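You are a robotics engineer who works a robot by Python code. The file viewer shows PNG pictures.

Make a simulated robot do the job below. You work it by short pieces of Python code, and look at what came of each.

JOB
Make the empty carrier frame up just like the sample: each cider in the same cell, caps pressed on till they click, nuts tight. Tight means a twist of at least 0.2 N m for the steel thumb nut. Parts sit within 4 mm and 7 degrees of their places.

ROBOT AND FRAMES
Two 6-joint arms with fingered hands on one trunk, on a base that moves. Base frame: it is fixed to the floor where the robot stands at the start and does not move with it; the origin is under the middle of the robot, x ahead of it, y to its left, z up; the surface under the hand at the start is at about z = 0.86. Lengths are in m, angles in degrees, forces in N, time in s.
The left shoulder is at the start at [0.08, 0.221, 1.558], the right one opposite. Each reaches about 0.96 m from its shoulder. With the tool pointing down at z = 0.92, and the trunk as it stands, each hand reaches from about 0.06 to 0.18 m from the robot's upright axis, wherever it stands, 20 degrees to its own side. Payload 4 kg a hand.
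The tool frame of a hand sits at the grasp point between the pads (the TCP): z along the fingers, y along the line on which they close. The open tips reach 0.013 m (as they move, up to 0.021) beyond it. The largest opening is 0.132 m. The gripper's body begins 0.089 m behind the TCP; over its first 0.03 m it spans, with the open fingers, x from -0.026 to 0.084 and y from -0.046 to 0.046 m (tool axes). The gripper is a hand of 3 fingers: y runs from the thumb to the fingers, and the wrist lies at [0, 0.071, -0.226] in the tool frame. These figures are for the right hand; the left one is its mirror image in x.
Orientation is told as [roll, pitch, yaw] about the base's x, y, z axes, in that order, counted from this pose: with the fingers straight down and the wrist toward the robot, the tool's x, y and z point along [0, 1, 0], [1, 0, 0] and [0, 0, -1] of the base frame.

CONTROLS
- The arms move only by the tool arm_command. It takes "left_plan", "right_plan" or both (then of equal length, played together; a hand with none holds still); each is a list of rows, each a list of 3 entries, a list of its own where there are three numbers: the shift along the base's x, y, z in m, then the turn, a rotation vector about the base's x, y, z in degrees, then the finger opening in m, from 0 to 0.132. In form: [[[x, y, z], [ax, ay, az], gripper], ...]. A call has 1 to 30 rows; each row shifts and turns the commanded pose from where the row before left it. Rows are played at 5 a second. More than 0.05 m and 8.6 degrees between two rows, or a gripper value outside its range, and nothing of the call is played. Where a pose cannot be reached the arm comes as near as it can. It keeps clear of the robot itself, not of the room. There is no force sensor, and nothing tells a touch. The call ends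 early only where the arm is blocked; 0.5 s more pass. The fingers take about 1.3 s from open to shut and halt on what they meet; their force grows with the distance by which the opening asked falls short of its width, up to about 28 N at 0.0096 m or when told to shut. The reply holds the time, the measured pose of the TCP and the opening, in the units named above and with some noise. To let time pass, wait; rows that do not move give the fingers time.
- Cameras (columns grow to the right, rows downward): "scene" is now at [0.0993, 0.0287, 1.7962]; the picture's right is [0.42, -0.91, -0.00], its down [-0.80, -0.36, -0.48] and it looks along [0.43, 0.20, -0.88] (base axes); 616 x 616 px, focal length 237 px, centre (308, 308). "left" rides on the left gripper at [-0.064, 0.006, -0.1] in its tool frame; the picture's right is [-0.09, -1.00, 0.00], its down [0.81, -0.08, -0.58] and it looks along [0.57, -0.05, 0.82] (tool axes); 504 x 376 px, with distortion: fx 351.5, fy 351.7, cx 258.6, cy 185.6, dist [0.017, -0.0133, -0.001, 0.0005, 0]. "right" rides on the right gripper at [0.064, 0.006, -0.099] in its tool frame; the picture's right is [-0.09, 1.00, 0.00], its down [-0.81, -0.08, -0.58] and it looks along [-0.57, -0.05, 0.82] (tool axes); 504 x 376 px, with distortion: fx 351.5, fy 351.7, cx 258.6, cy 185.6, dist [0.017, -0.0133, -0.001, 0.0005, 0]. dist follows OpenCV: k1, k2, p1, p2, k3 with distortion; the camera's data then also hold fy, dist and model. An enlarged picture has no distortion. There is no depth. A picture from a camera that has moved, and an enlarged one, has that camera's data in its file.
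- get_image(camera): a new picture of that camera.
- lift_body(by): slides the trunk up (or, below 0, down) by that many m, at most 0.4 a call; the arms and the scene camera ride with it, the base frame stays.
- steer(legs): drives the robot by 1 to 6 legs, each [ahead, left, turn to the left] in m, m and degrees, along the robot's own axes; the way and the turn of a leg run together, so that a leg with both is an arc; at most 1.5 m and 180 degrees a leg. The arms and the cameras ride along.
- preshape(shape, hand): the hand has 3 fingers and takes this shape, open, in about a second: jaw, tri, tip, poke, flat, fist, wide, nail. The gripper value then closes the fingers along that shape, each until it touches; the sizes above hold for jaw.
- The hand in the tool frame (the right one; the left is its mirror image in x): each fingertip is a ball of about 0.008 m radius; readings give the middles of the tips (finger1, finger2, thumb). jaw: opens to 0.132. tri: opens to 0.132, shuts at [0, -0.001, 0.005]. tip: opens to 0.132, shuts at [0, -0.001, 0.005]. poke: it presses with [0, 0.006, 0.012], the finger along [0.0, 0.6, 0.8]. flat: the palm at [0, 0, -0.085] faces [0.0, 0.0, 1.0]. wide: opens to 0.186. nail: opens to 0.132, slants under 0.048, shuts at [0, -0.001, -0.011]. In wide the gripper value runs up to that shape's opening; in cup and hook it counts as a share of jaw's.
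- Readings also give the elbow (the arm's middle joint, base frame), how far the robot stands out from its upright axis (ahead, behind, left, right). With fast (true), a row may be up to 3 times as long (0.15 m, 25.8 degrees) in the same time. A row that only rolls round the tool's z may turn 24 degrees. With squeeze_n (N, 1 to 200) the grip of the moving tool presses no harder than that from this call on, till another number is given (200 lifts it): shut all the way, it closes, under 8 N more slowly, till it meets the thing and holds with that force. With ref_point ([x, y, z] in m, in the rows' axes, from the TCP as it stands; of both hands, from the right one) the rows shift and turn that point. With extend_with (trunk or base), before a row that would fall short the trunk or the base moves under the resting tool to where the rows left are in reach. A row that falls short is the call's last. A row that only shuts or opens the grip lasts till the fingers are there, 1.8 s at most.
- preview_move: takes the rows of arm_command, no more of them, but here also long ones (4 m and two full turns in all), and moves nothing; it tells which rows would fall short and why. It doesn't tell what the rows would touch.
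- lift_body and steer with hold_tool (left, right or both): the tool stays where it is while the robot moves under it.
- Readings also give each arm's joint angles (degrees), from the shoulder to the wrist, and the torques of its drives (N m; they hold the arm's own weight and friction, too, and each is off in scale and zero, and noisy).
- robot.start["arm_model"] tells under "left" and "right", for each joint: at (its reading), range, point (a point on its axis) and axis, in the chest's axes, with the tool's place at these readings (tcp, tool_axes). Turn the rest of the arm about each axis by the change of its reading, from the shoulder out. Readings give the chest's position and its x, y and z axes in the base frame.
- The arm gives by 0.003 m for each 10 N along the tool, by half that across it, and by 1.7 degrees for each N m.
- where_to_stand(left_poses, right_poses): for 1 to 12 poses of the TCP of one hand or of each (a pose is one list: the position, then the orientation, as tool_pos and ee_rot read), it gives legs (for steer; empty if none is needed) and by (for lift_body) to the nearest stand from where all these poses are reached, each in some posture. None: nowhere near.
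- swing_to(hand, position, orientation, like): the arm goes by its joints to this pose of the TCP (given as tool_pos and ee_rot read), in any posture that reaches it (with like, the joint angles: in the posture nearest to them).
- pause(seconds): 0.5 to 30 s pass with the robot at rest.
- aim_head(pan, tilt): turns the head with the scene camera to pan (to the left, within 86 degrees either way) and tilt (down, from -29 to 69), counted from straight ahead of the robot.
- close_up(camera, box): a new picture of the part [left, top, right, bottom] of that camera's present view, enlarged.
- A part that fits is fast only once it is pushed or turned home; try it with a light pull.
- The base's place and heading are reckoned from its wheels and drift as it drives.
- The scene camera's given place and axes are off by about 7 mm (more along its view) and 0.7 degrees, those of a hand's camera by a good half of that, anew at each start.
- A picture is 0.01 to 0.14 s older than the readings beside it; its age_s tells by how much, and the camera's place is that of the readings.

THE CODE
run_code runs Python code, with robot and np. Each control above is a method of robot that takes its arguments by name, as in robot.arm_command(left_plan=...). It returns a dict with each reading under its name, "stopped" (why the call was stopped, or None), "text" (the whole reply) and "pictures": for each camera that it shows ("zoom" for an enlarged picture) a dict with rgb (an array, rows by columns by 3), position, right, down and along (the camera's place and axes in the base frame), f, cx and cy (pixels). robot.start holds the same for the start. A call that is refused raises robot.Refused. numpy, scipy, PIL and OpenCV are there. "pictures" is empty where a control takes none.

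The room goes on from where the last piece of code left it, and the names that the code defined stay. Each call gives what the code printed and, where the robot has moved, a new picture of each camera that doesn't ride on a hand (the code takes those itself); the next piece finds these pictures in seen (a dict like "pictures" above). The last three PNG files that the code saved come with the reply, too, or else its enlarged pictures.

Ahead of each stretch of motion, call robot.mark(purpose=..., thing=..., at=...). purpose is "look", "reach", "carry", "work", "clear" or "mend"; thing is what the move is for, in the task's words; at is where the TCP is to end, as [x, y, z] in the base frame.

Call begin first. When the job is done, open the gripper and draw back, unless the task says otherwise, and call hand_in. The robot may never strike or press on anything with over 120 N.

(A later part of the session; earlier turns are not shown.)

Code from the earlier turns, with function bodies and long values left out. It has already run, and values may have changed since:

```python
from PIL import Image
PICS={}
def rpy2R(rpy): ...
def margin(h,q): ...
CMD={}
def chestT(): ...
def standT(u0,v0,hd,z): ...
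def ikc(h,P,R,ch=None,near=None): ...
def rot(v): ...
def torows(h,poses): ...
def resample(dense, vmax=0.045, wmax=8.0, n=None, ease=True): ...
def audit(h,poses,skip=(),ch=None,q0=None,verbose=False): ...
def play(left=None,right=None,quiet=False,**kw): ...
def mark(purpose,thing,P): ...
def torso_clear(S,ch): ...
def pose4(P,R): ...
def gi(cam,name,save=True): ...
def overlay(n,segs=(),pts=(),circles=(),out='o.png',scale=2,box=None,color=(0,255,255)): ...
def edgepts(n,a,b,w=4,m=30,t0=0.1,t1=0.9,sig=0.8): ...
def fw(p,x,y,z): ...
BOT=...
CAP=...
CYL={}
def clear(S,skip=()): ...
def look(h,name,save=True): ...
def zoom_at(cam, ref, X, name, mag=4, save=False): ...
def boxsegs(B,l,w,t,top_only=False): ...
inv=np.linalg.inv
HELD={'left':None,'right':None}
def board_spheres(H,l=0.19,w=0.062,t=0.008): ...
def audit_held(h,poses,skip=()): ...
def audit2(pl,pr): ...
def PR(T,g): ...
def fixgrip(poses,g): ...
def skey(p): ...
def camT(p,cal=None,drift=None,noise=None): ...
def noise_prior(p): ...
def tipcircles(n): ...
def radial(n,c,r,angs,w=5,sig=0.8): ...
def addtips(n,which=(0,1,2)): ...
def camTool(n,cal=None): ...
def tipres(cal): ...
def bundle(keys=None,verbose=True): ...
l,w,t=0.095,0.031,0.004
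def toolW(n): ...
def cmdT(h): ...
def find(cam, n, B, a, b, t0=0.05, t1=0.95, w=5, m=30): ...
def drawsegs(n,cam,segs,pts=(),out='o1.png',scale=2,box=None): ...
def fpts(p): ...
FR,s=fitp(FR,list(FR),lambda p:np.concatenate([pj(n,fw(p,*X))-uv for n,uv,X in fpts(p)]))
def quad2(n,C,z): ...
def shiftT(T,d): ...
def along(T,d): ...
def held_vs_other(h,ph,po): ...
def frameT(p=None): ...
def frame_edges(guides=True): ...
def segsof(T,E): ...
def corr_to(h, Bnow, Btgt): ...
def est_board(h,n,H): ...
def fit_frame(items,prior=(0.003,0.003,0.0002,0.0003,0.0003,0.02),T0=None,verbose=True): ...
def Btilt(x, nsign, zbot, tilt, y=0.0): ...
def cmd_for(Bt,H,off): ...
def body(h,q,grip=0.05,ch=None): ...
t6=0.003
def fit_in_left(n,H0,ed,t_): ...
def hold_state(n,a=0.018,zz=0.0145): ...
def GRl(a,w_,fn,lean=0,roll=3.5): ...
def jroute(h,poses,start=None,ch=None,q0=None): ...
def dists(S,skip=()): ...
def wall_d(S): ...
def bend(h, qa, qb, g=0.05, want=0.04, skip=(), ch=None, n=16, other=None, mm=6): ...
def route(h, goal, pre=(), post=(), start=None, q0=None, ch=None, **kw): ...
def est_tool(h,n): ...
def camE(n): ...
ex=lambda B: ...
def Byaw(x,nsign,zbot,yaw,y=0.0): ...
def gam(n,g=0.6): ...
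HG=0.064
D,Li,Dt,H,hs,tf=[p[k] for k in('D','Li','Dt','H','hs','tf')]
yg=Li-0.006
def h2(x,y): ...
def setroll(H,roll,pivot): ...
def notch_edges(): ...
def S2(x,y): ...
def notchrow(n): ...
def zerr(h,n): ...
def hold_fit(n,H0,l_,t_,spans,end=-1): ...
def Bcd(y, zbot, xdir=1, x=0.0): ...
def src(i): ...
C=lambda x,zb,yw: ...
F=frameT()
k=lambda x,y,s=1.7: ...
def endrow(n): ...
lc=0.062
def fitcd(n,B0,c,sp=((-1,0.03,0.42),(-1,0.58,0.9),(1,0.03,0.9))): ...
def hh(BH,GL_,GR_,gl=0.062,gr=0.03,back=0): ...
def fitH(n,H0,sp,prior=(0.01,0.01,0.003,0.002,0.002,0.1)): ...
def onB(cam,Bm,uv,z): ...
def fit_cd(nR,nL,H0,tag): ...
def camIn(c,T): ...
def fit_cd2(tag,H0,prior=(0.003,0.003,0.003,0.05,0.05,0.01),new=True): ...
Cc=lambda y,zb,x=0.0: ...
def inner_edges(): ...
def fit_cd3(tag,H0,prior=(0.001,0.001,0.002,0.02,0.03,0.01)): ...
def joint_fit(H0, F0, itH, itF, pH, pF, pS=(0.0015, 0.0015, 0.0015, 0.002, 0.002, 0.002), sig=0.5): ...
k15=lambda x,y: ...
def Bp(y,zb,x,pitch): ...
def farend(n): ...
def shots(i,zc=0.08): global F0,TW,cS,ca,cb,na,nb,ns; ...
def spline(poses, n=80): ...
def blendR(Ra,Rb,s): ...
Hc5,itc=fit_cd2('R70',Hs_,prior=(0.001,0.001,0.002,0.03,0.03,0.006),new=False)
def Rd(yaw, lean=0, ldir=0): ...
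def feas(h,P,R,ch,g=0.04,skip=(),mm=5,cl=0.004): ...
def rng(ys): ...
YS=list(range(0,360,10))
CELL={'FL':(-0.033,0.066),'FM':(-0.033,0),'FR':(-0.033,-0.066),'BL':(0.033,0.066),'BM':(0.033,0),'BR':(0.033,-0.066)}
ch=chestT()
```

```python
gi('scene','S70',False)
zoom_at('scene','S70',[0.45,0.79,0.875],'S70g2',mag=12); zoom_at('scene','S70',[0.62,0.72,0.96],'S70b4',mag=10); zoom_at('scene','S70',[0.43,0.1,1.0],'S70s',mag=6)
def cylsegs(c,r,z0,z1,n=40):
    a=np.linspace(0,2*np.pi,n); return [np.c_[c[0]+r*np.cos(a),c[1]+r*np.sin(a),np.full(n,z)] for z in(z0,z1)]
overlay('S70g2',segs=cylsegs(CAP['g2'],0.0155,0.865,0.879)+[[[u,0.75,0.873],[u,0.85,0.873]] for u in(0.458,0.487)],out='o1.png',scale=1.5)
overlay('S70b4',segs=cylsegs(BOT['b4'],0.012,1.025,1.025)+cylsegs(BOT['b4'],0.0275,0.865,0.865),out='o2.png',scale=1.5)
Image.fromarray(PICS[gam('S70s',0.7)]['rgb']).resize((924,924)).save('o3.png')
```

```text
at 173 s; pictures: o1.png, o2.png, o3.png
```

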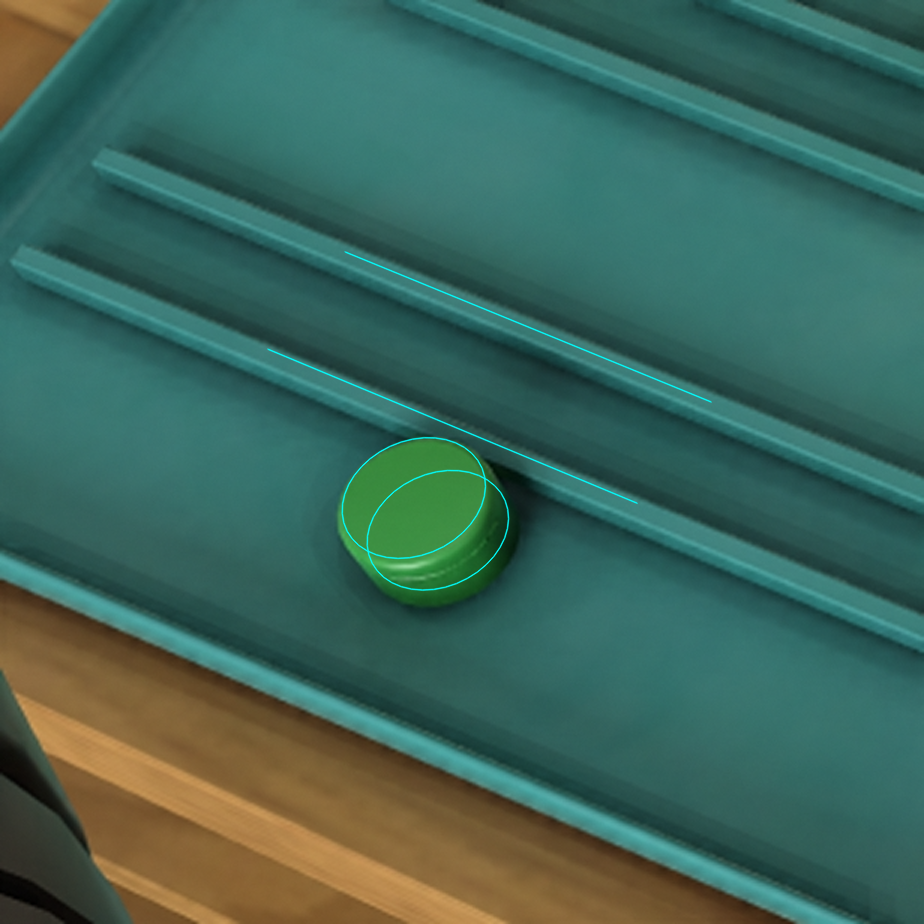

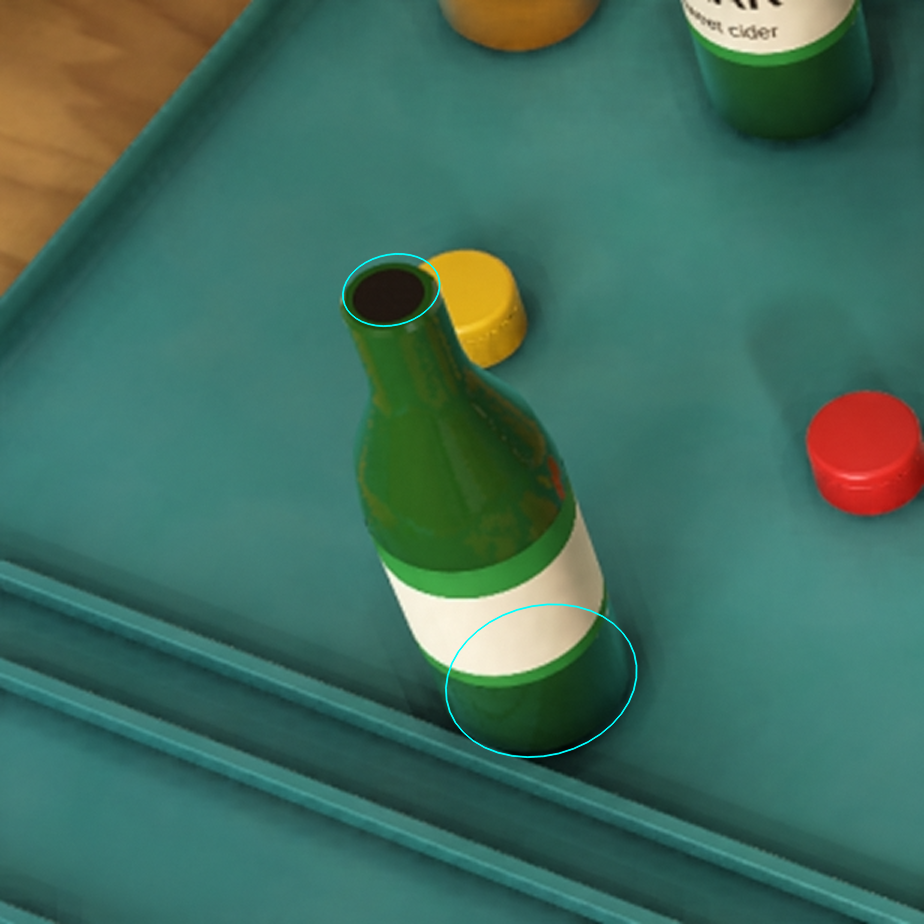

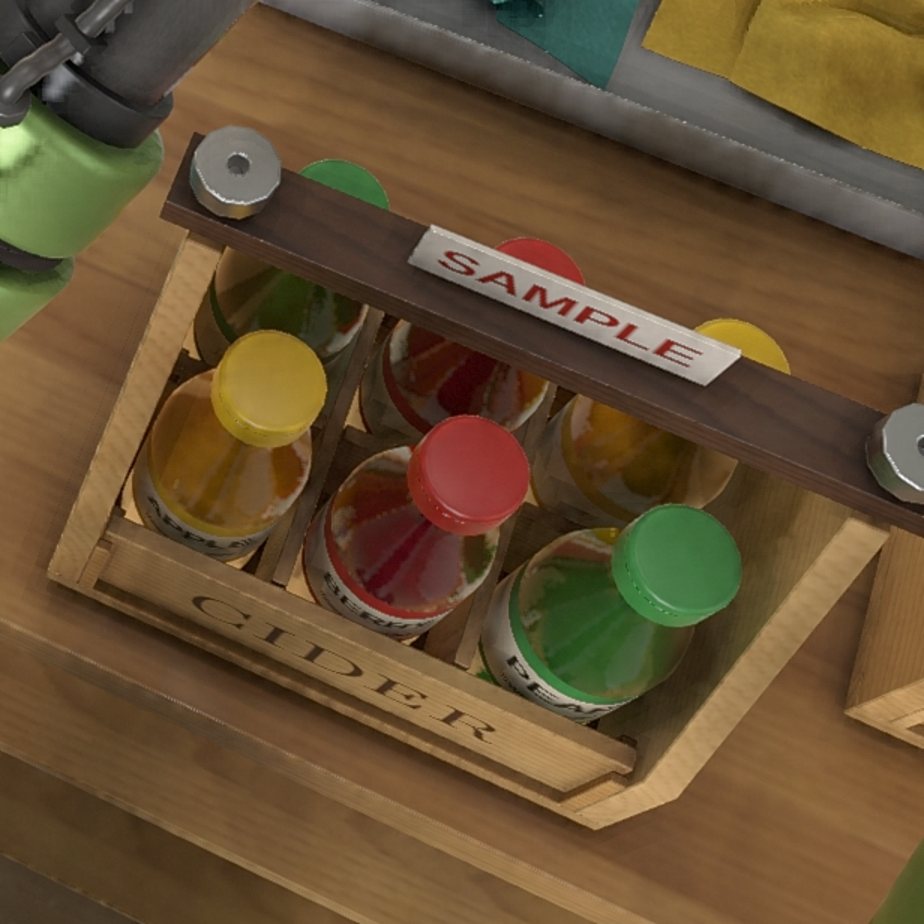

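```python
HR=Hc5; HELD['right']=board_spheres(HR,0.124,0.062,0.006); OFFR=np.array([0.0005,0.002,0.0])
dr=route('right',Cc(0.025,0.085,0.0),pre=[PR(along(cmdT('right'),-0.025),0.0)],post=[Cc(0.012,0.15,0.025)],want=0.03)
pr=[tuple(CMD['right'])]+resample(dr,vmax=0.026,wmax=5); audit('right',pr); audit_held('right',pr)
CAP['g2']=(0.4355,0.7905); CYL['g2']=(0.4355,0.7905,0.016,0.865,0.883)
dl=route('left',(np.array([0.4345,0.7915,0.935]),Rd(270),0.048),pre=[PR(along(cmdT('left'),-0.045),0.074)],want=0.05)
pl=resample(dl,vmax=0.045); pl=[(p[0],p[1],0.074 if i<8 else 0.048) for i,p in enumerate(pl)]
audit('left',pl); audit2(pl[:8],pr[:8]); held_vs_other('right',pr[:8],pl[:8]); print(np.round([p[0] for p in pl[::2]],3).tolist()); print(np.round([p[0] for p in pr[::2]],3).tolist())
n_=max(len(pl),len(pr)); pl+=[pl[-1]]*(n_-len(pl)); pr+=[pr[-1]]*(n_-len(pr))
print(robot.preview_move(left_plan=torows('left',pl[:30]),right_plan=torows('right',pr[:30]))['text'])
```

```text
right 16 rows; joint margin (np.float64(9.2), 11) max dq 3.8 clear ((0.03, 'frame', 34), 15) q end [  18.   -8.    0.  131.  -28.  -96. -112.]
right held clear ((0.013, 'railF', 48), 15) [0.118, 0.111, 0.095, 0.075, 0.056, 0.042, 0.032, 0.031, 0.043, 0.058, 0.07, 0.078, 0.07, 0.047, 0.024, 0.013]
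left 22 rows; joint margin (np.float64(20.2), 1) max dq 5.7 clear ((0.04, 'g2', 26), 20) q end [  47.    7.    0.  104.  -26.  -80. -140.]
hand to hand [0.007 0.031 0.082 0.139 0.199 0.26  0.321 0.322]
held to other hand [0.013 0.041 0.07  0.114 0.173 0.239 0.308 0.378]
[[0.659, 0.048, 1.186], [0.677, 0.124, 1.175], [0.705, 0.203, 1.151], [0.721, 0.286, 1.125], [0.72, 0.369, 1.096], [0.699, 0.447, 1.064], [0.654, 0.513, 1.026], [0.593, 0.563, 0.988], [0.539, 0.626, 0.961], [0.496, 0.701, 0.945], [0.448, 0.774, 0.936]]
[[0.629, 0.008, 1.169], [0.612, -0.013, 1.174], [0.598, -0.048, 1.141], [0.59, -0.095, 1.128], [0.576, -0.141, 1.113], [0.547, -0.169, 1.085], [0.512, -0.179, 1.052], [0.495, -0.169, 1.006]]
every row is in reach
left fingertips at the last pose, as now bent (base frame): [[0.265, 0.816, 0.931], [0.288, 0.821, 0.931], [0.258, 0.908, 0.932]]
right fingertips at the last pose, as now bent (base frame): [[0.503, -0.057, 0.987], [0.526, -0.054, 0.993], [0.518, -0.072, 0.99]]
at 173 s; pictures: scene
```

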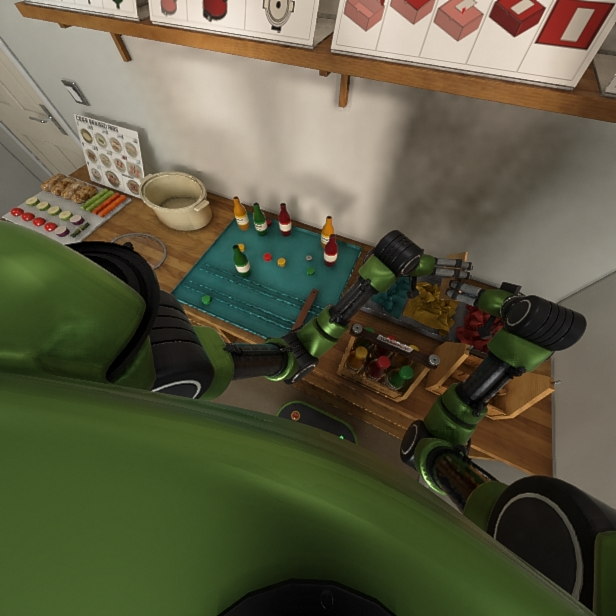

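```python
mark('carry','cross divider',(Bcd(0.033,0.01,-1)@inv(HR))[:3,3])
r=play(left=pl,right=pr); look('right','R71',False); look('left','L71')
Hc6,itc=fit_cd3('R71',HR); HR=Hc6; print(HR)
YC=0.02; gi('scene','S71',False); zoom_at('scene','S71',fw(FR,0.0,0.03,0.1),'S71b',mag=11); TW=est_tool('right','R71')
F0=inv(TW)@F@pose4([0.001,0.001,0.0002],np.eye(3)); ca=camTool('R71a'); cb=camTool('R71b'); cS=camIn(camT('S71b'),TW); na=gam('R71a',0.7); nb=gam('R71b',0.7); ns=gam('S71b',0.7); print(inv(F0)@HR)
drawsegs(na,ca,segsof(F0,inner_edges())+boxsegs(HR,0.124,0.062,0.006),out='o1.png',scale=2)
drawsegs(ns,cS,[],out='o2.png',scale=1.7);
```

```text
left P [0.4363 0.7942 0.9345] rpy [  0.    0.2 -90. ] err mm [ 1.8  2.7 -0.5] rot [ 0.2 -0.   0. ] grip 0.0477 q [47.6, 7.1, 0.0, 104.2, -26.2, -80.5, -140.3] tq [-0.63, 9.11, 0.12, 6.84, -0.52, 0.06, 0.11]
right P [ 0.4918 -0.1667  0.9931] rpy [-16.1  -5.9  90.4] err mm [ 1.3 -0.2 -1.3] rot [-0.1  0.1  0. ] grip 0.0033 q [18.4, -8.5, 0.0, 131.2, -27.8, -96.2, -111.9] tq [-2.84, 3.6, -0.42, 7.96, -0.79, 0.25, 0.03]
R71 tcp [ 0.4942 -0.1647  0.993 ] err mm [ 3.7  1.8 -1.4] rot [-0.09  0.1  -0.18]
L71 tcp [0.4357 0.7939 0.9351] err mm [1.2 2.4 0.1] rot [ 0.16 -0.03 -0.01]
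shift mm [ 0.6  1.1 -0.5] turn [ 0.07 -0.19  1.1 ] sd [0.2 0.3 0.1] [0.11 0.05 0.31] res px [0.07, 0.01, 0.78, 1.91, 0.12]
[[ 0.9552 -0.2958 -0.0073 -0.0257]
 [ 0.0399  0.1043  0.9937 -0.0013]
 [-0.2932 -0.9495  0.1114  0.0217]
 [ 0.      0.      0.      1.    ]]
[[-0.9998  0.0208  0.0047  0.0004]
 [ 0.0048  0.0025  1.      0.0223]
 [ 0.0208  0.9998 -0.0026  0.1155]
 [ 0.      0.      0.      1.    ]]
at 179 s; pictures: scene, L71.png, o1.png, o2.png
```

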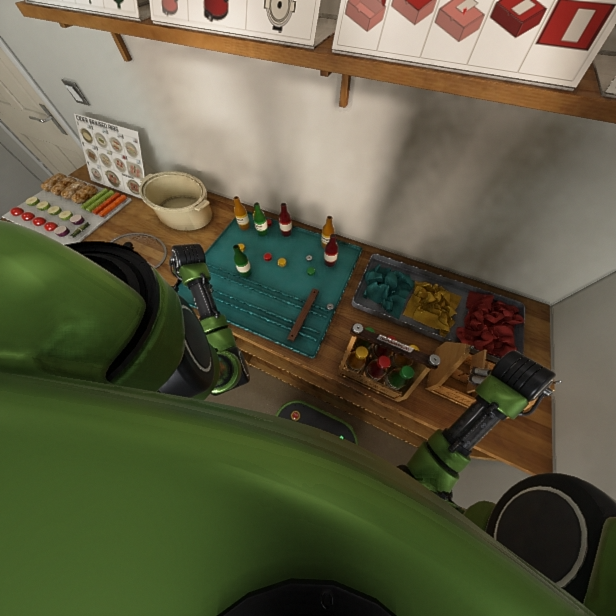

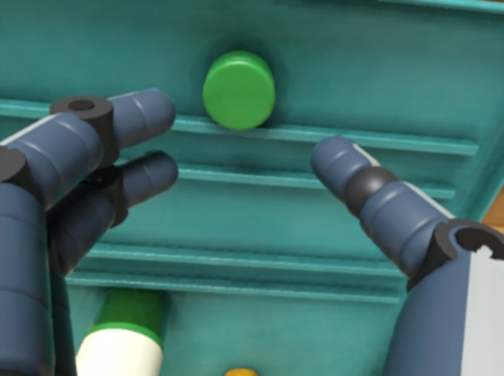

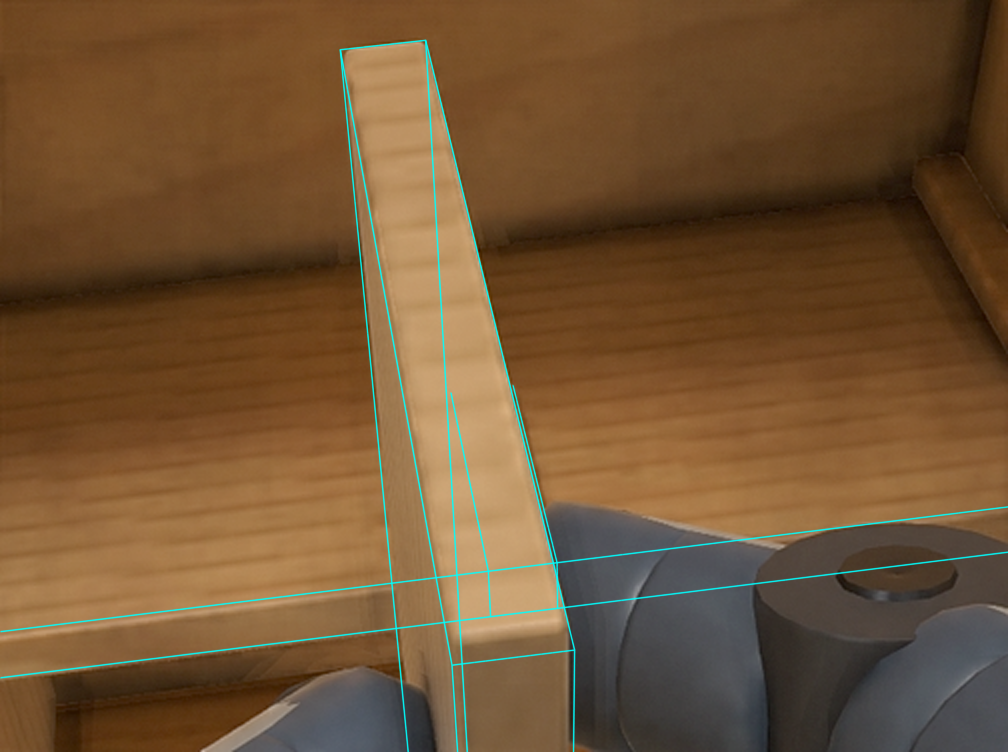

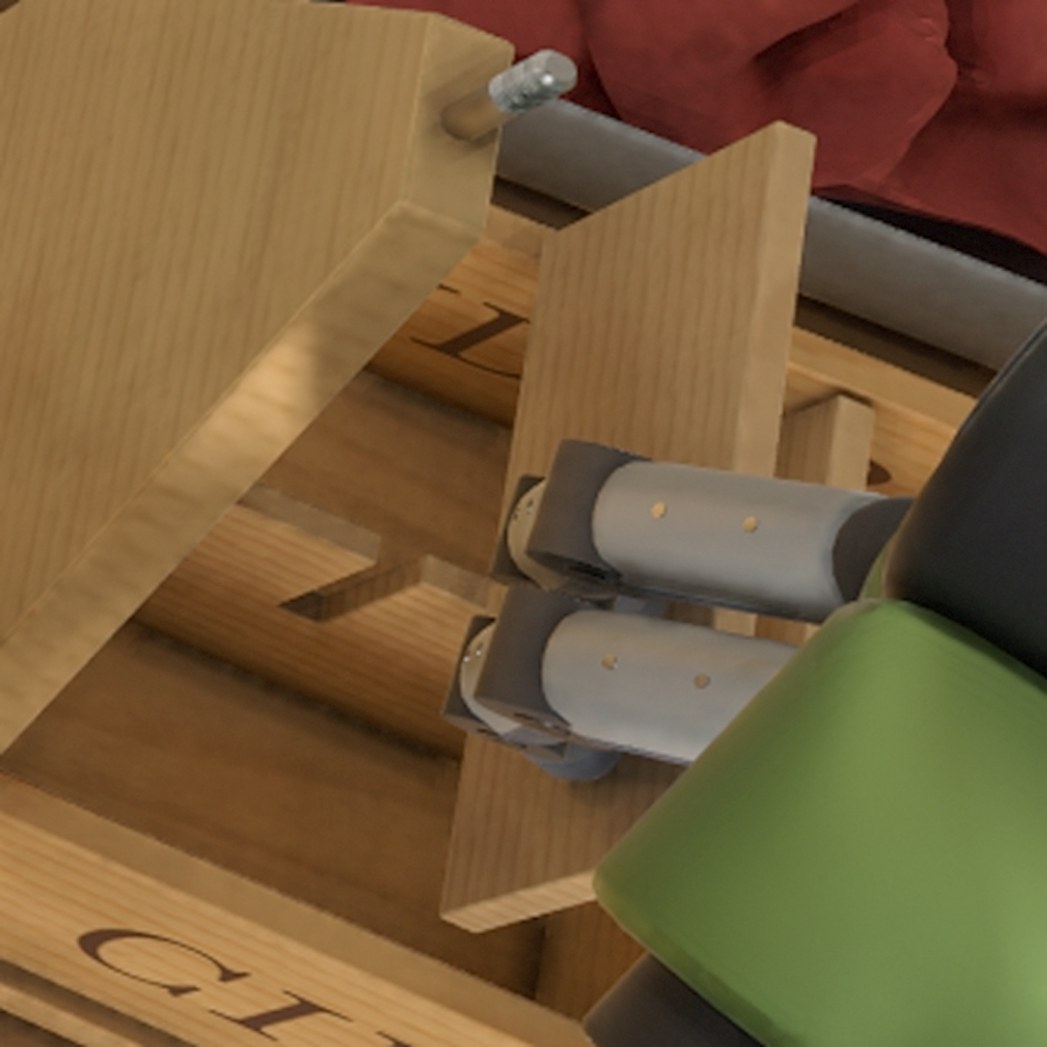

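```python
itH=[(ca,(lc,-w,t6),(lc,w,t6),edgepts(na,h2(438,90),h2(546,500),3)),(ca,(lc,-w,-t6),(lc,-w,t6),edgepts(na,h2(350,49),h2(420,41),2,m=8)),(ca,(lc,-w,-t6),(-lc,-w,-t6),edgepts(na,h2(349,110),h2(386,520),3)),
 (ca,(lc,w,-t6),(lc,w,t6),np.array([h2(470+i*10,632.5-i*1.05) for i in range(9)])),itc[2],itc[4],
 (cS,(lc,-w,t6),(-lc,-w,t6),np.r_[edgepts(ns,k(542,255),k(507,475),2,m=12),edgepts(ns,k(464,750),k(442,905),2,m=12)]),(cS,(lc,-w,-t6),(lc,w,-t6),edgepts(ns,k(478,931),k(592,899),2,m=12)),(cS,(lc,-w,t6),(lc,w,t6),edgepts(ns,k(450,913),k(592,869),2,m=12)),
 (cS,(-lc,-w,t6),(-lc,w,t6),edgepts(ns,k(565,229),k(775,124),2,m=12)),(cS,(lc,w,-t6),(-lc,w,-t6),edgepts(ns,k(814,145),k(778,465),2,m=12))]
itF=[(ca,(-0.003,-0.09,0.072),(-0.003,-0.04,0.072),edgepts(na,h2(10,635),h2(380,588),3,m=16)),(ca,(0.003,-0.09,0.072),(0.003,-0.04,0.072),edgepts(na,h2(60,668),h2(385,628),3,m=16)),
 (ca,(-0.003,yg,tf),(-0.003,yg,HG),edgepts(na,h2(916,192),h2(1003,350),3,m=12)),(ca,(0.003,-0.030,0.072),(0.062,-0.030,0.072),edgepts(na,h2(55,682),h2(54,748),3,m=6)),
 (cS,(-0.003,-0.03,0.072),(-0.003,0.03,0.072),np.r_[edgepts(ns,k(242,506),k(375,561),2,m=10),edgepts(ns,k(423,583),k(490,613),2,m=6)]),
 (cS,(-0.003,0.0295,0.041),(-0.003,0.0295,0.072),edgepts(ns,k(320,622),k(416,584),2,m=8)),(cS,(-0.003,0.0365,0.041),(-0.003,0.0365,0.072),edgepts(ns,k(280,604),k(376,564),2,m=8)),
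 (cS,(-0.003,0.0365,0.041),(-0.003,0.0295,0.041),edgepts(ns,k(283,607),k(314,621),2,m=5)),
 (cS,(0.063,-0.03,0.072),(0.063,0.03,0.072),edgepts(ns,k(792,361),k(945,427),2,m=10))]
Hk,Fk,Ok=joint_fit(Hc5,F0,itH,itF,(0.002,0.002,0.002,0.03,0.03,0.03),(0.0015,0.0015,0.0015,0.003,0.006,0.004),pS=(0.001,0.003,0.003,0.001,0.001,0.001))
Br=inv(Fk)@Hk; print(Br); print('bottom corners',[(Br@[s*lc,-w,0,1])[:3] for s in(1,0,-1)]); print(Hk)
drawsegs(na,ca,segsof(Fk,inner_edges())+boxsegs(Hk,0.124,0.062,0.006),pts=np.concatenate([x[3] for x in itF[:4]]),out='o1.png',scale=2)
drawsegs(nb,cb,segsof(Fk,inner_edges())+boxsegs(Hk,0.124,0.062,0.006),out='o3.png',scale=1.5)
drawsegs(ns,cS,segsof(Ok@Fk,inner_edges())+boxsegs(Ok@Hk,0.124,0.062,0.006),out='o2.png',scale=1.7);
```

```text
H [ 0.1  0.  -0.1] [-0.2   0.07  0.17] F [ 1.5  1.4 -1.8] [0.09 0.68 0.72] S [ 1.3 -5.5 -5.5] [-0.38 -0.02 -0.01]
res [0.16, 0.13, 0.34, 0.19, 0.14, 0.22, 0.85, 0.17, 0.24, 0.21, 0.09, 0.89, 1.13, 0.23, 48.16, 0.75, 1.53, 0.59, 0.72, 1.11]
sd rel mm [0.47 0.3  0.39]
[[-0.9999 -0.0072  0.0127 -0.0017]
 [ 0.0127 -0.0007  0.9999  0.0214]
 [-0.0072  1.      0.0008  0.1161]
 [ 0.      0.      0.      1.    ]]
bottom corners [array([-0.0635,  0.0222,  0.0847]), array([-0.0015,  0.0214,  0.0851]), array([0.0605, 0.0207, 0.0856])]
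[[ 0.9599 -0.2803 -0.0043 -0.0259]
 [ 0.0337  0.1001  0.9944 -0.0011]
 [-0.2783 -0.9547  0.1056  0.0229]
 [ 0.      0.      0.      1.    ]]
at 179 s; pictures: o1.png, o3.png, o2.png
```

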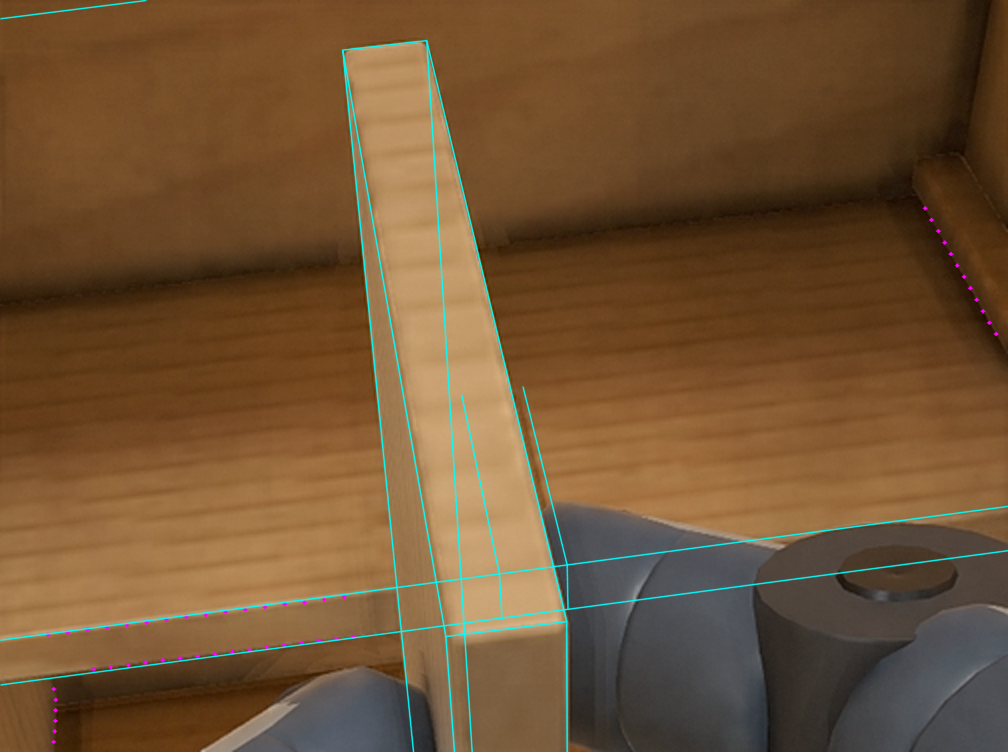

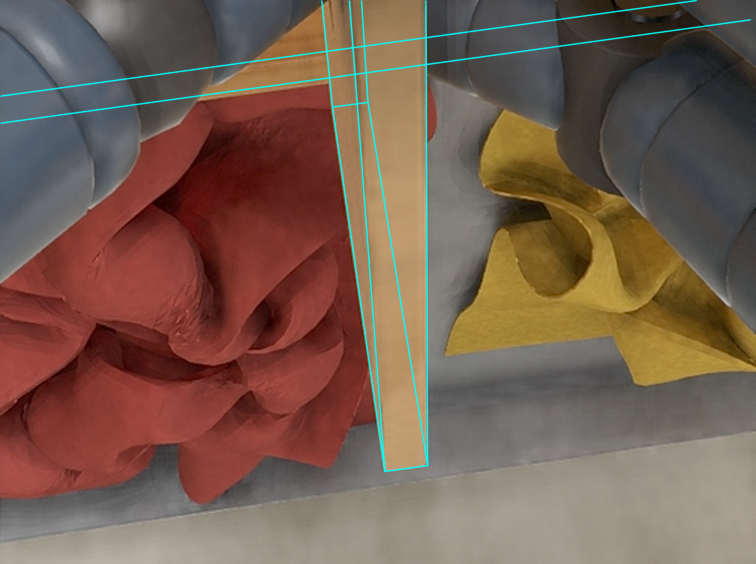

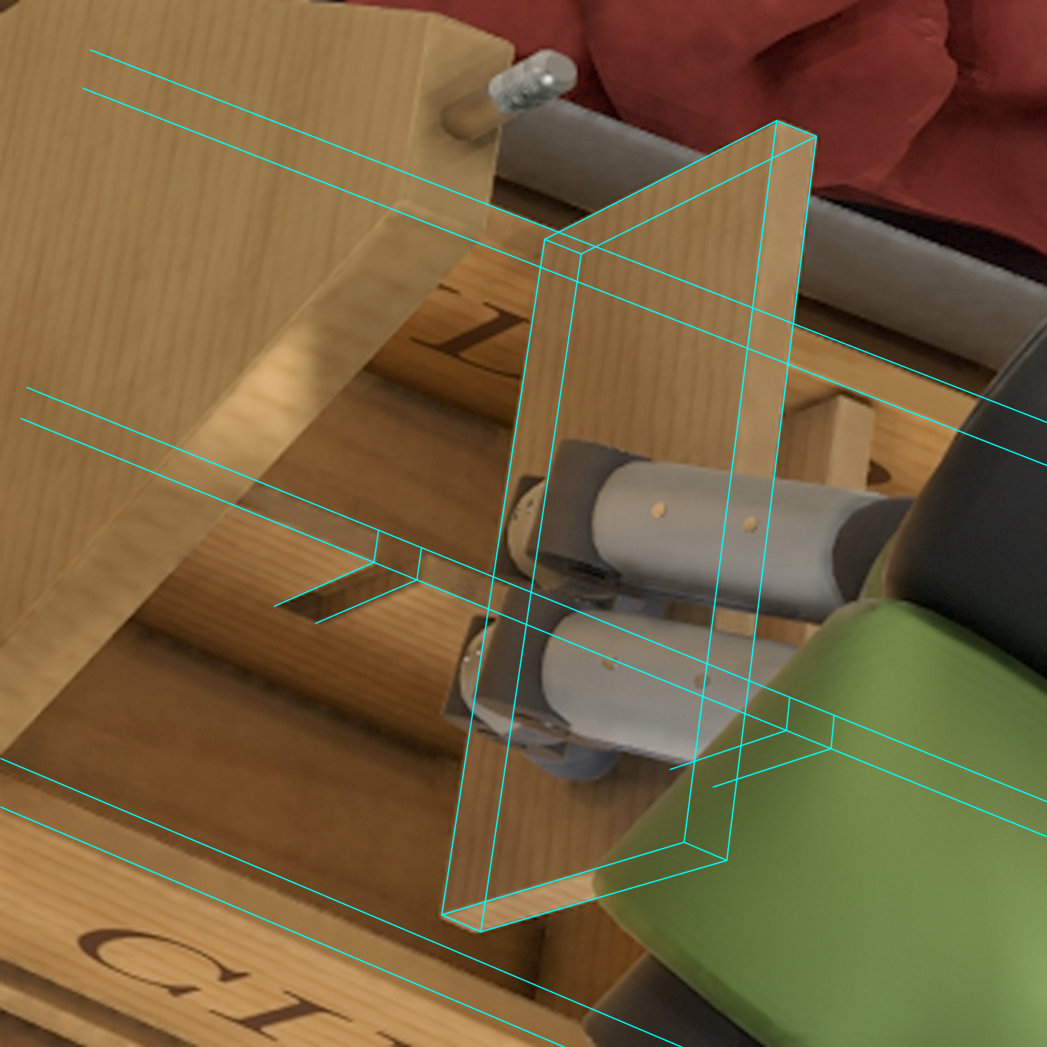

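```python
itF2=itF[:3]+itF[4:]+[(cb,(0.071,-0.03,0.072),(0.071,0.03,0.072),edgepts(nb,k15(208,100),k15(326,83),3,m=12))]
Hk,Fk,Ok=joint_fit(Hc5,F0,itH,itF2,(0.002,0.002,0.002,0.03,0.03,0.03),(0.0015,0.0015,0.001,0.002,0.003,0.003),pS=(0.001,0.003,0.003,0.001,0.001,0.001))
Br=inv(Fk)@Hk; print(Br); print('bottom corners',[(Br@[s*lc,-w,0,1])[:3] for s in(1,0,-1)]); print(inv(F0)@Hk)
drawsegs(na,ca,segsof(Fk,inner_edges())+boxsegs(Hk,0.124,0.062,0.006),out='o1.png',scale=2)
drawsegs(ns,cS,segsof(Ok@Fk,inner_edges())+boxsegs(Ok@Hk,0.124,0.062,0.006),out='o2.png',scale=1.7);
```

```text
H [ 0.2  0.1 -0.2] [-0.13  0.02  0.19] F [ 0.6  1.2 -0.2] [0.15 0.31 0.2 ] S [ 1.  -4.  -4.3] [-0.09 -0.18  0.02]
res [0.13, 0.18, 0.08, 0.19, 0.08, 0.11, 0.29, 0.33, 0.13, 0.36, 0.38, 0.71, 1.71, 0.24, 0.54, 0.66, 0.12, 0.2, 1.28, 0.05]
sd rel mm [0.14 0.25 0.21]
[[-1.     -0.0004  0.0045 -0.0004]
 [ 0.0045  0.0016  1.      0.0217]
 [-0.0005  1.     -0.0016  0.1146]
 [ 0.      0.      0.      1.    ]]
bottom corners [array([-0.0624,  0.0219,  0.0836]), array([-0.0004,  0.0216,  0.0836]), array([0.0616, 0.0214, 0.0836])]
[[-1.      0.005   0.0009  0.0008]
 [ 0.0009 -0.001   1.      0.0226]
 [ 0.005   1.      0.001   0.1145]
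 [ 0.      0.      0.      1.    ]]
at 179 s; pictures: o1.png, o2.png
```

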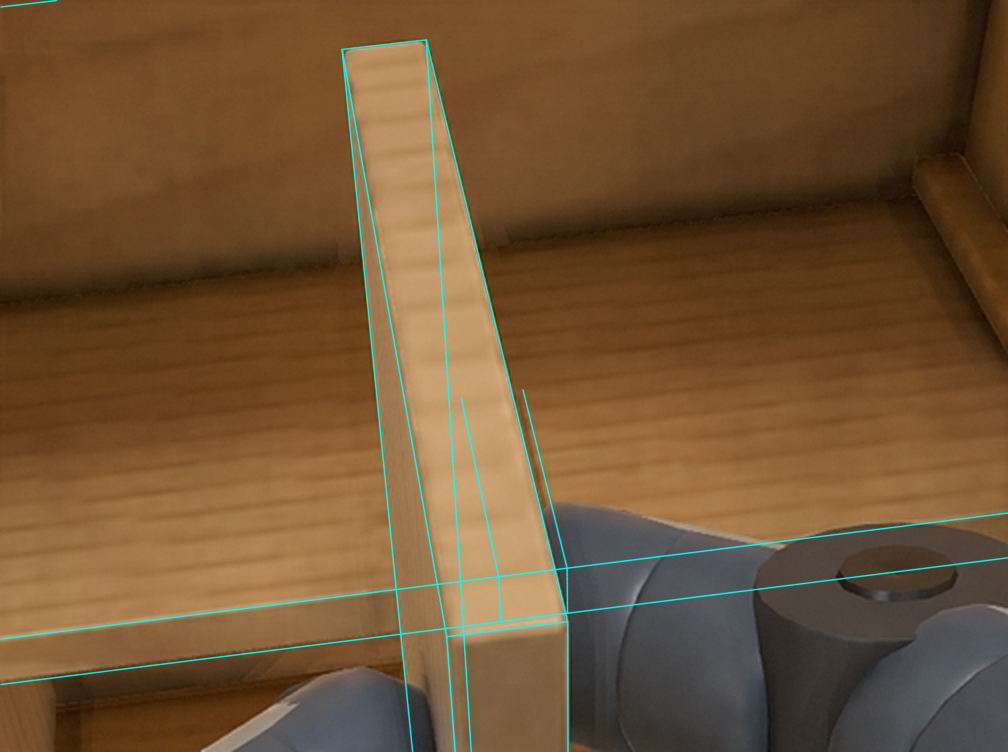

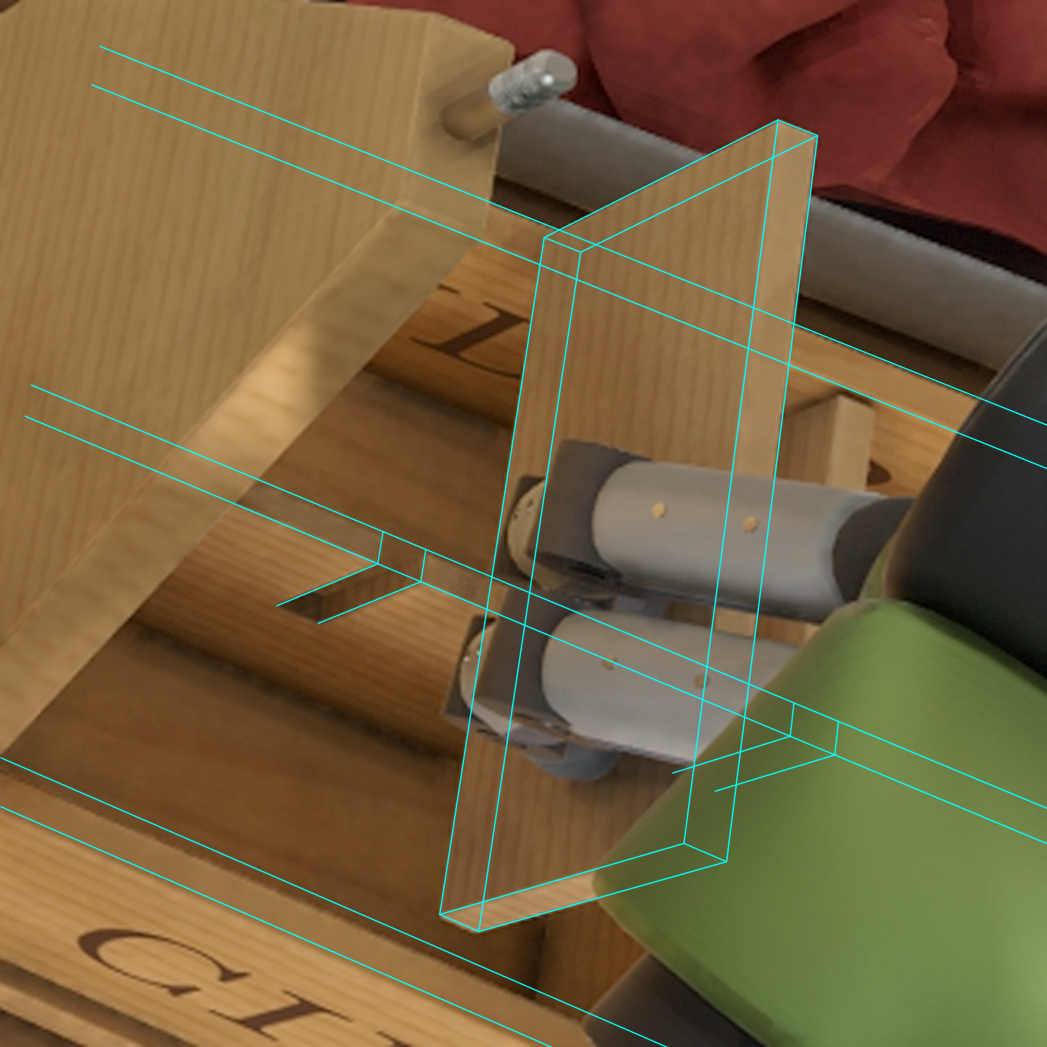

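```python
HR=Hk; Bnow=F@Br
W_=[PR(corr_to('right',Bnow,Bcd(y,z,-1,-0.0007)),0.0) for y,z in((0.025,0.082),(0.0305,0.079),(0.033,0.0765),(0.033,0.0745))]
r=play(right=W_); e=zerr('right','R72'); print(e,farend('R71'),farend('R72'))
YC=0.02; shots(72,0.1)
drawsegs(na,ca,segsof(F0,inner_edges())+boxsegs(HR,0.124,0.062,0.006),out='o1.png',scale=2)
drawsegs(nb,cb,segsof(F0,inner_edges()),out='o3.png',scale=1.5)
drawsegs(ns,cS,[],out='o2.png',scale=1.7);
```

```text
right P [ 0.4911 -0.1548  0.985 ] rpy [-16.   -6.   90.7] err mm [ 0.5  0.5 -0.3] rot [-0.1  0.2  0.1] grip 0.0033 q [16.4, -9.5, 0.0, 130.8, -28.5, -95.5, -110.1] tq [-2.72, 3.89, -0.26, 7.8, -0.75, 0.34, 0.05]
R72 tcp [ 0.4923 -0.154   0.9847] err mm [ 1.7  1.3 -0.6] rot [-0.14  0.2   0.11]
[ 0.0011  0.0009 -0.0004] 303.5 303.5
[[-1.      0.007  -0.0066 -0.0009]
 [-0.0066 -0.0021  1.      0.0341]
 [ 0.007   1.      0.0021  0.1063]
 [ 0.      0.      0.      1.    ]]
at 180 s; pictures: scene, o1.png, o3.png, o2.png
```

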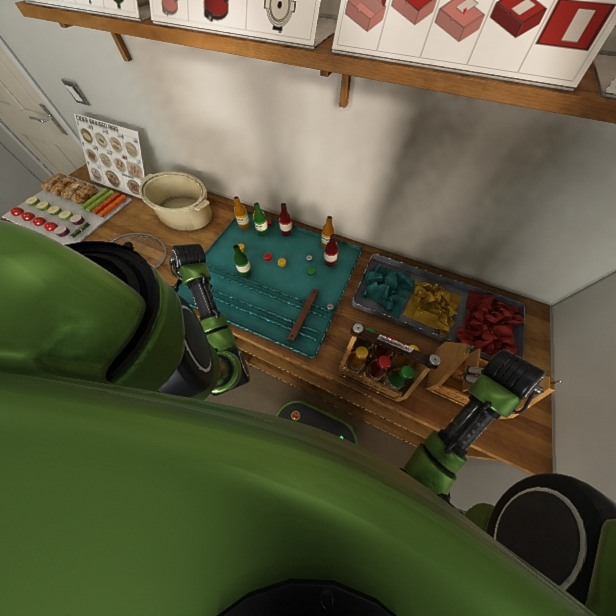

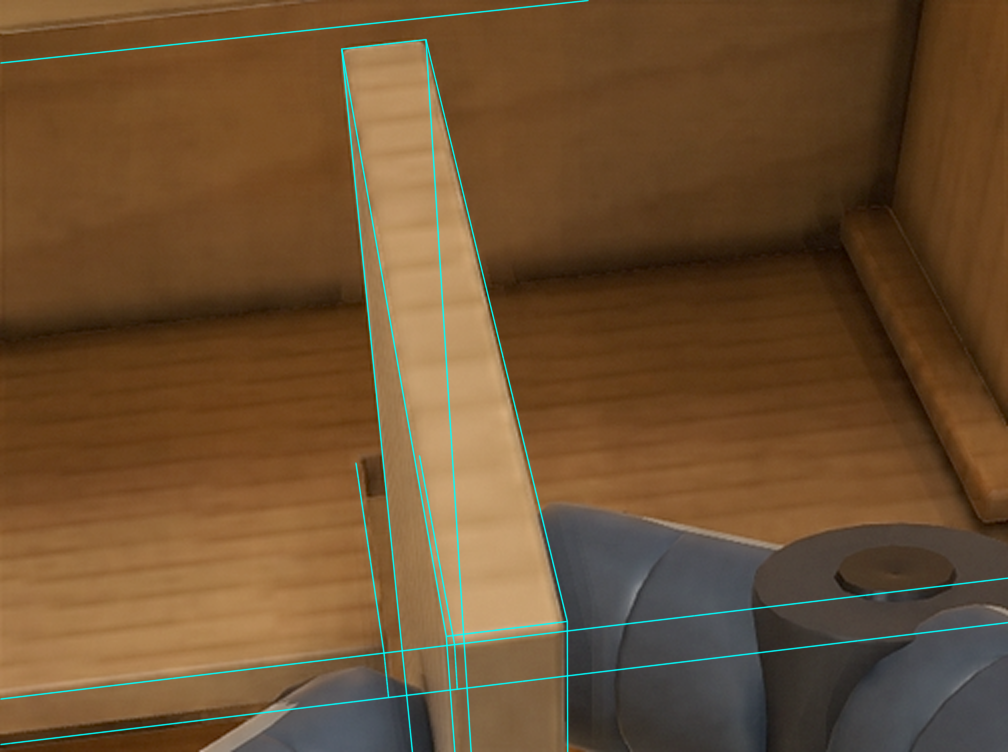

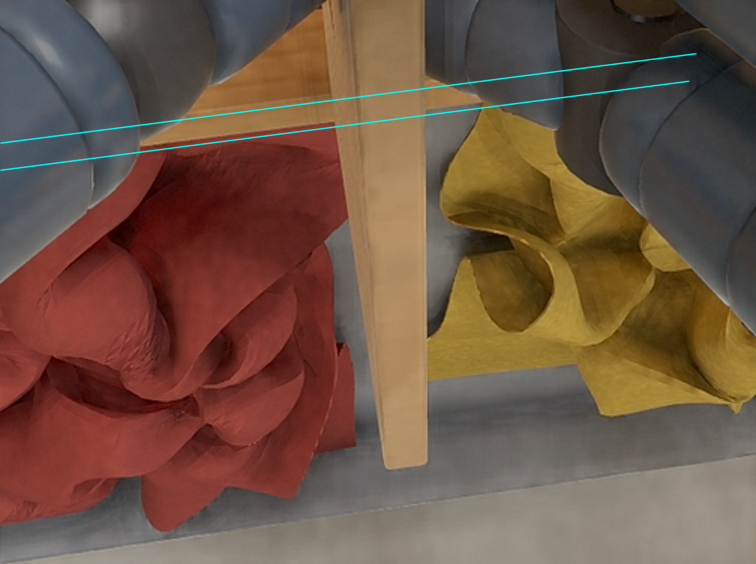

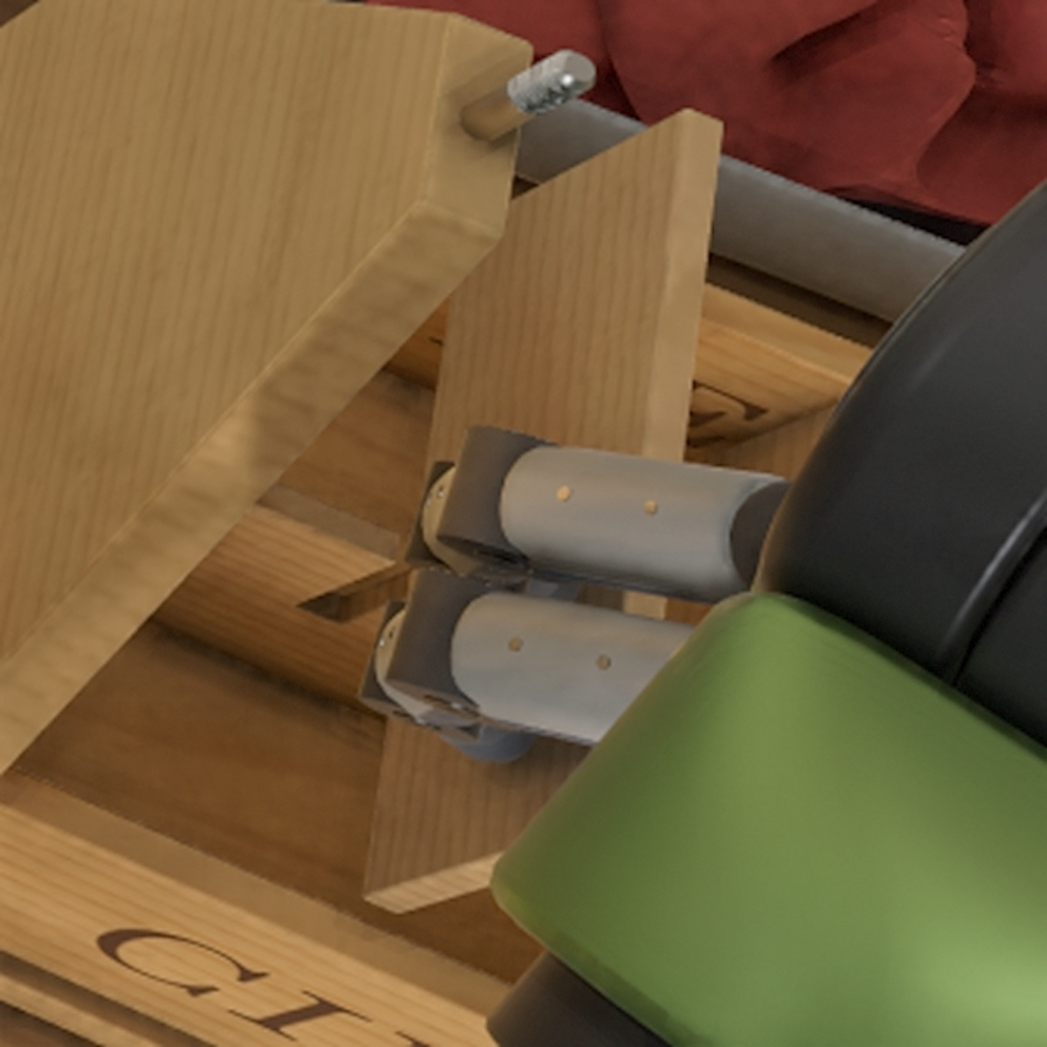

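```python
itH=[find(ca,na,HR,(lc,-w,t6),(lc,w,t6),0.15,0.85,3),find(ca,na,HR,(lc,-w,-t6),(lc,-w,t6),0.25,0.75,3,8),find(ca,na,HR,(lc,-w,-t6),(-lc,-w,-t6),0.03,0.25,3),find(cb,nb,HR,(-lc,w,-t6),(-lc,w,t6),0.25,0.75,4,8),find(cb,nb,HR,(lc,w,t6),(-lc,w,t6),0.45,0.95,3),
 (cS,(lc,-w,t6),(-lc,-w,t6),np.r_[edgepts(ns,k(447,310),k(430,450),2,m=12),edgepts(ns,k(387,725),k(365,890),2,m=12)]),(cS,(lc,-w,-t6),(lc,w,-t6),edgepts(ns,k(400,913),k(488,887),2,m=12)),(cS,(lc,-w,t6),(lc,w,t6),edgepts(ns,k(370,896),k(495,855),2,m=12)),
 (cS,(-lc,-w,t6),(-lc,w,t6),edgepts(ns,k(520,195),k(683,110),2,m=12)),(cS,(lc,w,-t6),(-lc,w,-t6),edgepts(ns,k(721,135),k(686,450),2,m=12))]
itF=[(ca,(-0.003,-0.09,0.072),(-0.003,-0.04,0.072),edgepts(na,h2(10,698),h2(370,654),3,m=16)),(ca,(-0.003,0.0295,0.041),(-0.003,0.0295,0.072),edgepts(na,h2(360,465),h2(385,645),2,m=12)),(ca,(-0.003,0.0295,0.041),(-0.003,0.0365,0.041),edgepts(na,h2(362,459),h2(379,457),2,m=4)),
 (ca,(-0.003,yg,tf),(-0.003,yg,HG),edgepts(na,h2(845,250),h2(980,515),3,m=12)),
 (cS,(-0.003,-0.03,0.072),(-0.003,0.03,0.072),edgepts(ns,k(260,506),k(394,561),2,m=10)),
 (cS,(-0.003,0.0295,0.041),(-0.003,0.0295,0.072),edgepts(ns,k(338,622),k(385,604),2,m=8)),(cS,(-0.003,0.0365,0.041),(-0.003,0.0365,0.072),edgepts(ns,k(299,604),k(394,564),2,m=8)),
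 (cS,(-0.003,0.0365,0.041),(-0.003,0.0295,0.041),edgepts(ns,k(301,607),k(333,621),2,m=5)),
 (cb,(0.071,-0.03,0.072),(0.071,0.03,0.072),np.r_[edgepts(nb,k15(145,147),k15(330,123),3,m=12),edgepts(nb,k15(430,110),k15(478,103),3,m=5)])]
Hk,Fk,Ok=joint_fit(HR,F0,itH,itF,(0.0007,0.0007,0.0007,0.01,0.01,0.005),(0.0015,0.0015,0.001,0.002,0.003,0.003),pS=(0.001,0.003,0.003,0.001,0.001,0.001))
Br=inv(Fk)@Hk; print(Br); print('bottom corners',[(Br@[s*lc,-w,0,1])[:3] for s in(1,0,-1)])
```

```text
H [ 0.2  0.2 -0. ] [-0.08  0.16  0.37] F [ 0.4  1.7 -1.3] [1.1  0.27 1.34] S [ 1.9 -3.7 -3.6] [-0.02 -0.05 -0.02]
res [0.09, 0.16, 0.15, 0.03, 0.07, 0.14, 0.23, 0.14, 0.3, 0.33, 0.32, 1.17, 0.48, 1.33, 0.48, 0.49, 0.98, 0.07, 0.13]
sd rel mm [0.12 0.19 0.19]
[[-0.9999  0.0088  0.014  -0.0012]
 [ 0.0141  0.0154  0.9998  0.0345]
 [ 0.0086  0.9998 -0.0156  0.1072]
 [ 0.      0.      0.      1.    ]]
bottom corners [array([-0.0634,  0.0349,  0.0767]), array([-0.0014,  0.034 ,  0.0762]), array([0.0606, 0.0332, 0.0756])]
at 180 s; pictures: none, as the robot has not moved
```

```python
Hk,Fk,Ok=joint_fit(HR,F0,itH,itF[:3]+itF[4:],(0.0007,0.0007,0.0007,0.01,0.01,0.005),(0.0015,0.0015,0.001,0.001,0.002,0.002),pS=(0.001,0.003,0.003,0.001,0.001,0.001))
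Br=inv(Fk)@Hk; print(Br); cs=[(Br@[s*lc,-w,0,1])[:3] for s in(1,0,-1)]; print('bottom corners',cs)
if abs(cs[1][0]+0.001)<0.001 and abs(cs[1][1]-0.0337)<0.001:
    HR=Hk; Bnow=F@Br; mark('work','cross divider',(Bcd(0.033,0.01,-1)@inv(HR))[:3,3])
    W_=[PR(corr_to('right',Bnow,Bp(0.033,z,-0.0005,p)),0.0) for z,p in((0.074,0.3),(0.0715,0.2),(0.069,0.1),(0.066,0),(0.063,0))]
    print([np.round(p[0]-CMD['right'][0],4) for p in W_])
    r=play(right=W_); e=zerr('right','R73'); print(e,farend('R73')); shots(73,0.09)
    drawsegs(na,ca,segsof(F0,inner_edges())+boxsegs(HR,0.124,0.062,0.006),out='o1.png',scale=2)
    drawsegs(ns,cS,[],out='o2.png',scale=1.7)
```

```text
H [ 0.   0.1 -0. ] [-0.07  0.15  0.23] F [ 0.5  0.2 -1.4] [-0.02  0.12  0.04] S [ 1.5 -3.7 -3.6] [-0.02  0.01 -0.02]
res [0.11, 0.06, 0.14, 0.01, 0.06, 0.28, 0.09, 0.2, 0.09, 0.17, 0.15, 0.89, 0.24, 0.33, 0.3, 0.54, 0.19, 0.1]
sd rel mm [0.11 0.09 0.17]
[[-0.9999  0.0089 -0.0085 -0.0016]
 [-0.0086 -0.0036  1.      0.0339]
 [ 0.0089  1.      0.0036  0.1077]
 [ 0.      0.      0.      1.    ]]
bottom corners [array([-0.0639,  0.0334,  0.0773]), array([-0.0019,  0.034 ,  0.0767]), array([0.0601, 0.0345, 0.0762])]
[array([ 0.0012, -0.0006, -0.0028]), array([ 0.0011, -0.0006, -0.0054]), array([ 0.0011, -0.0006, -0.0079]), array([ 0.001 , -0.0006, -0.011 ]), array([ 0.001 , -0.0006, -0.014 ])]
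right P [ 0.4938 -0.1551  0.9717] rpy [-16.6  -5.5  90.3] err mm [2.2 0.9 0.4] rot [-0.3  0.1  0.1] grip 0.003 q [16.0, -10.7, 0.0, 129.2, -28.9, -92.9, -107.9] tq [-2.27, 3.28, -0.32, 7.83, -0.68, 0.35, 0.02]
R73 tcp [ 0.495  -0.154   0.9715] err mm [3.4 1.9 0.2] rot [-0.36  0.08  0.11]
[0.0028 0.0014 0.0003] 302.5
[[-1.      0.0002 -0.0009  0.0019]
 [-0.0009  0.0045  1.      0.0337]
 [ 0.0002  1.     -0.0045  0.0934]
 [ 0.      0.      0.      1.    ]]
at 182 s; pictures: scene, o1.png, o2.png
```

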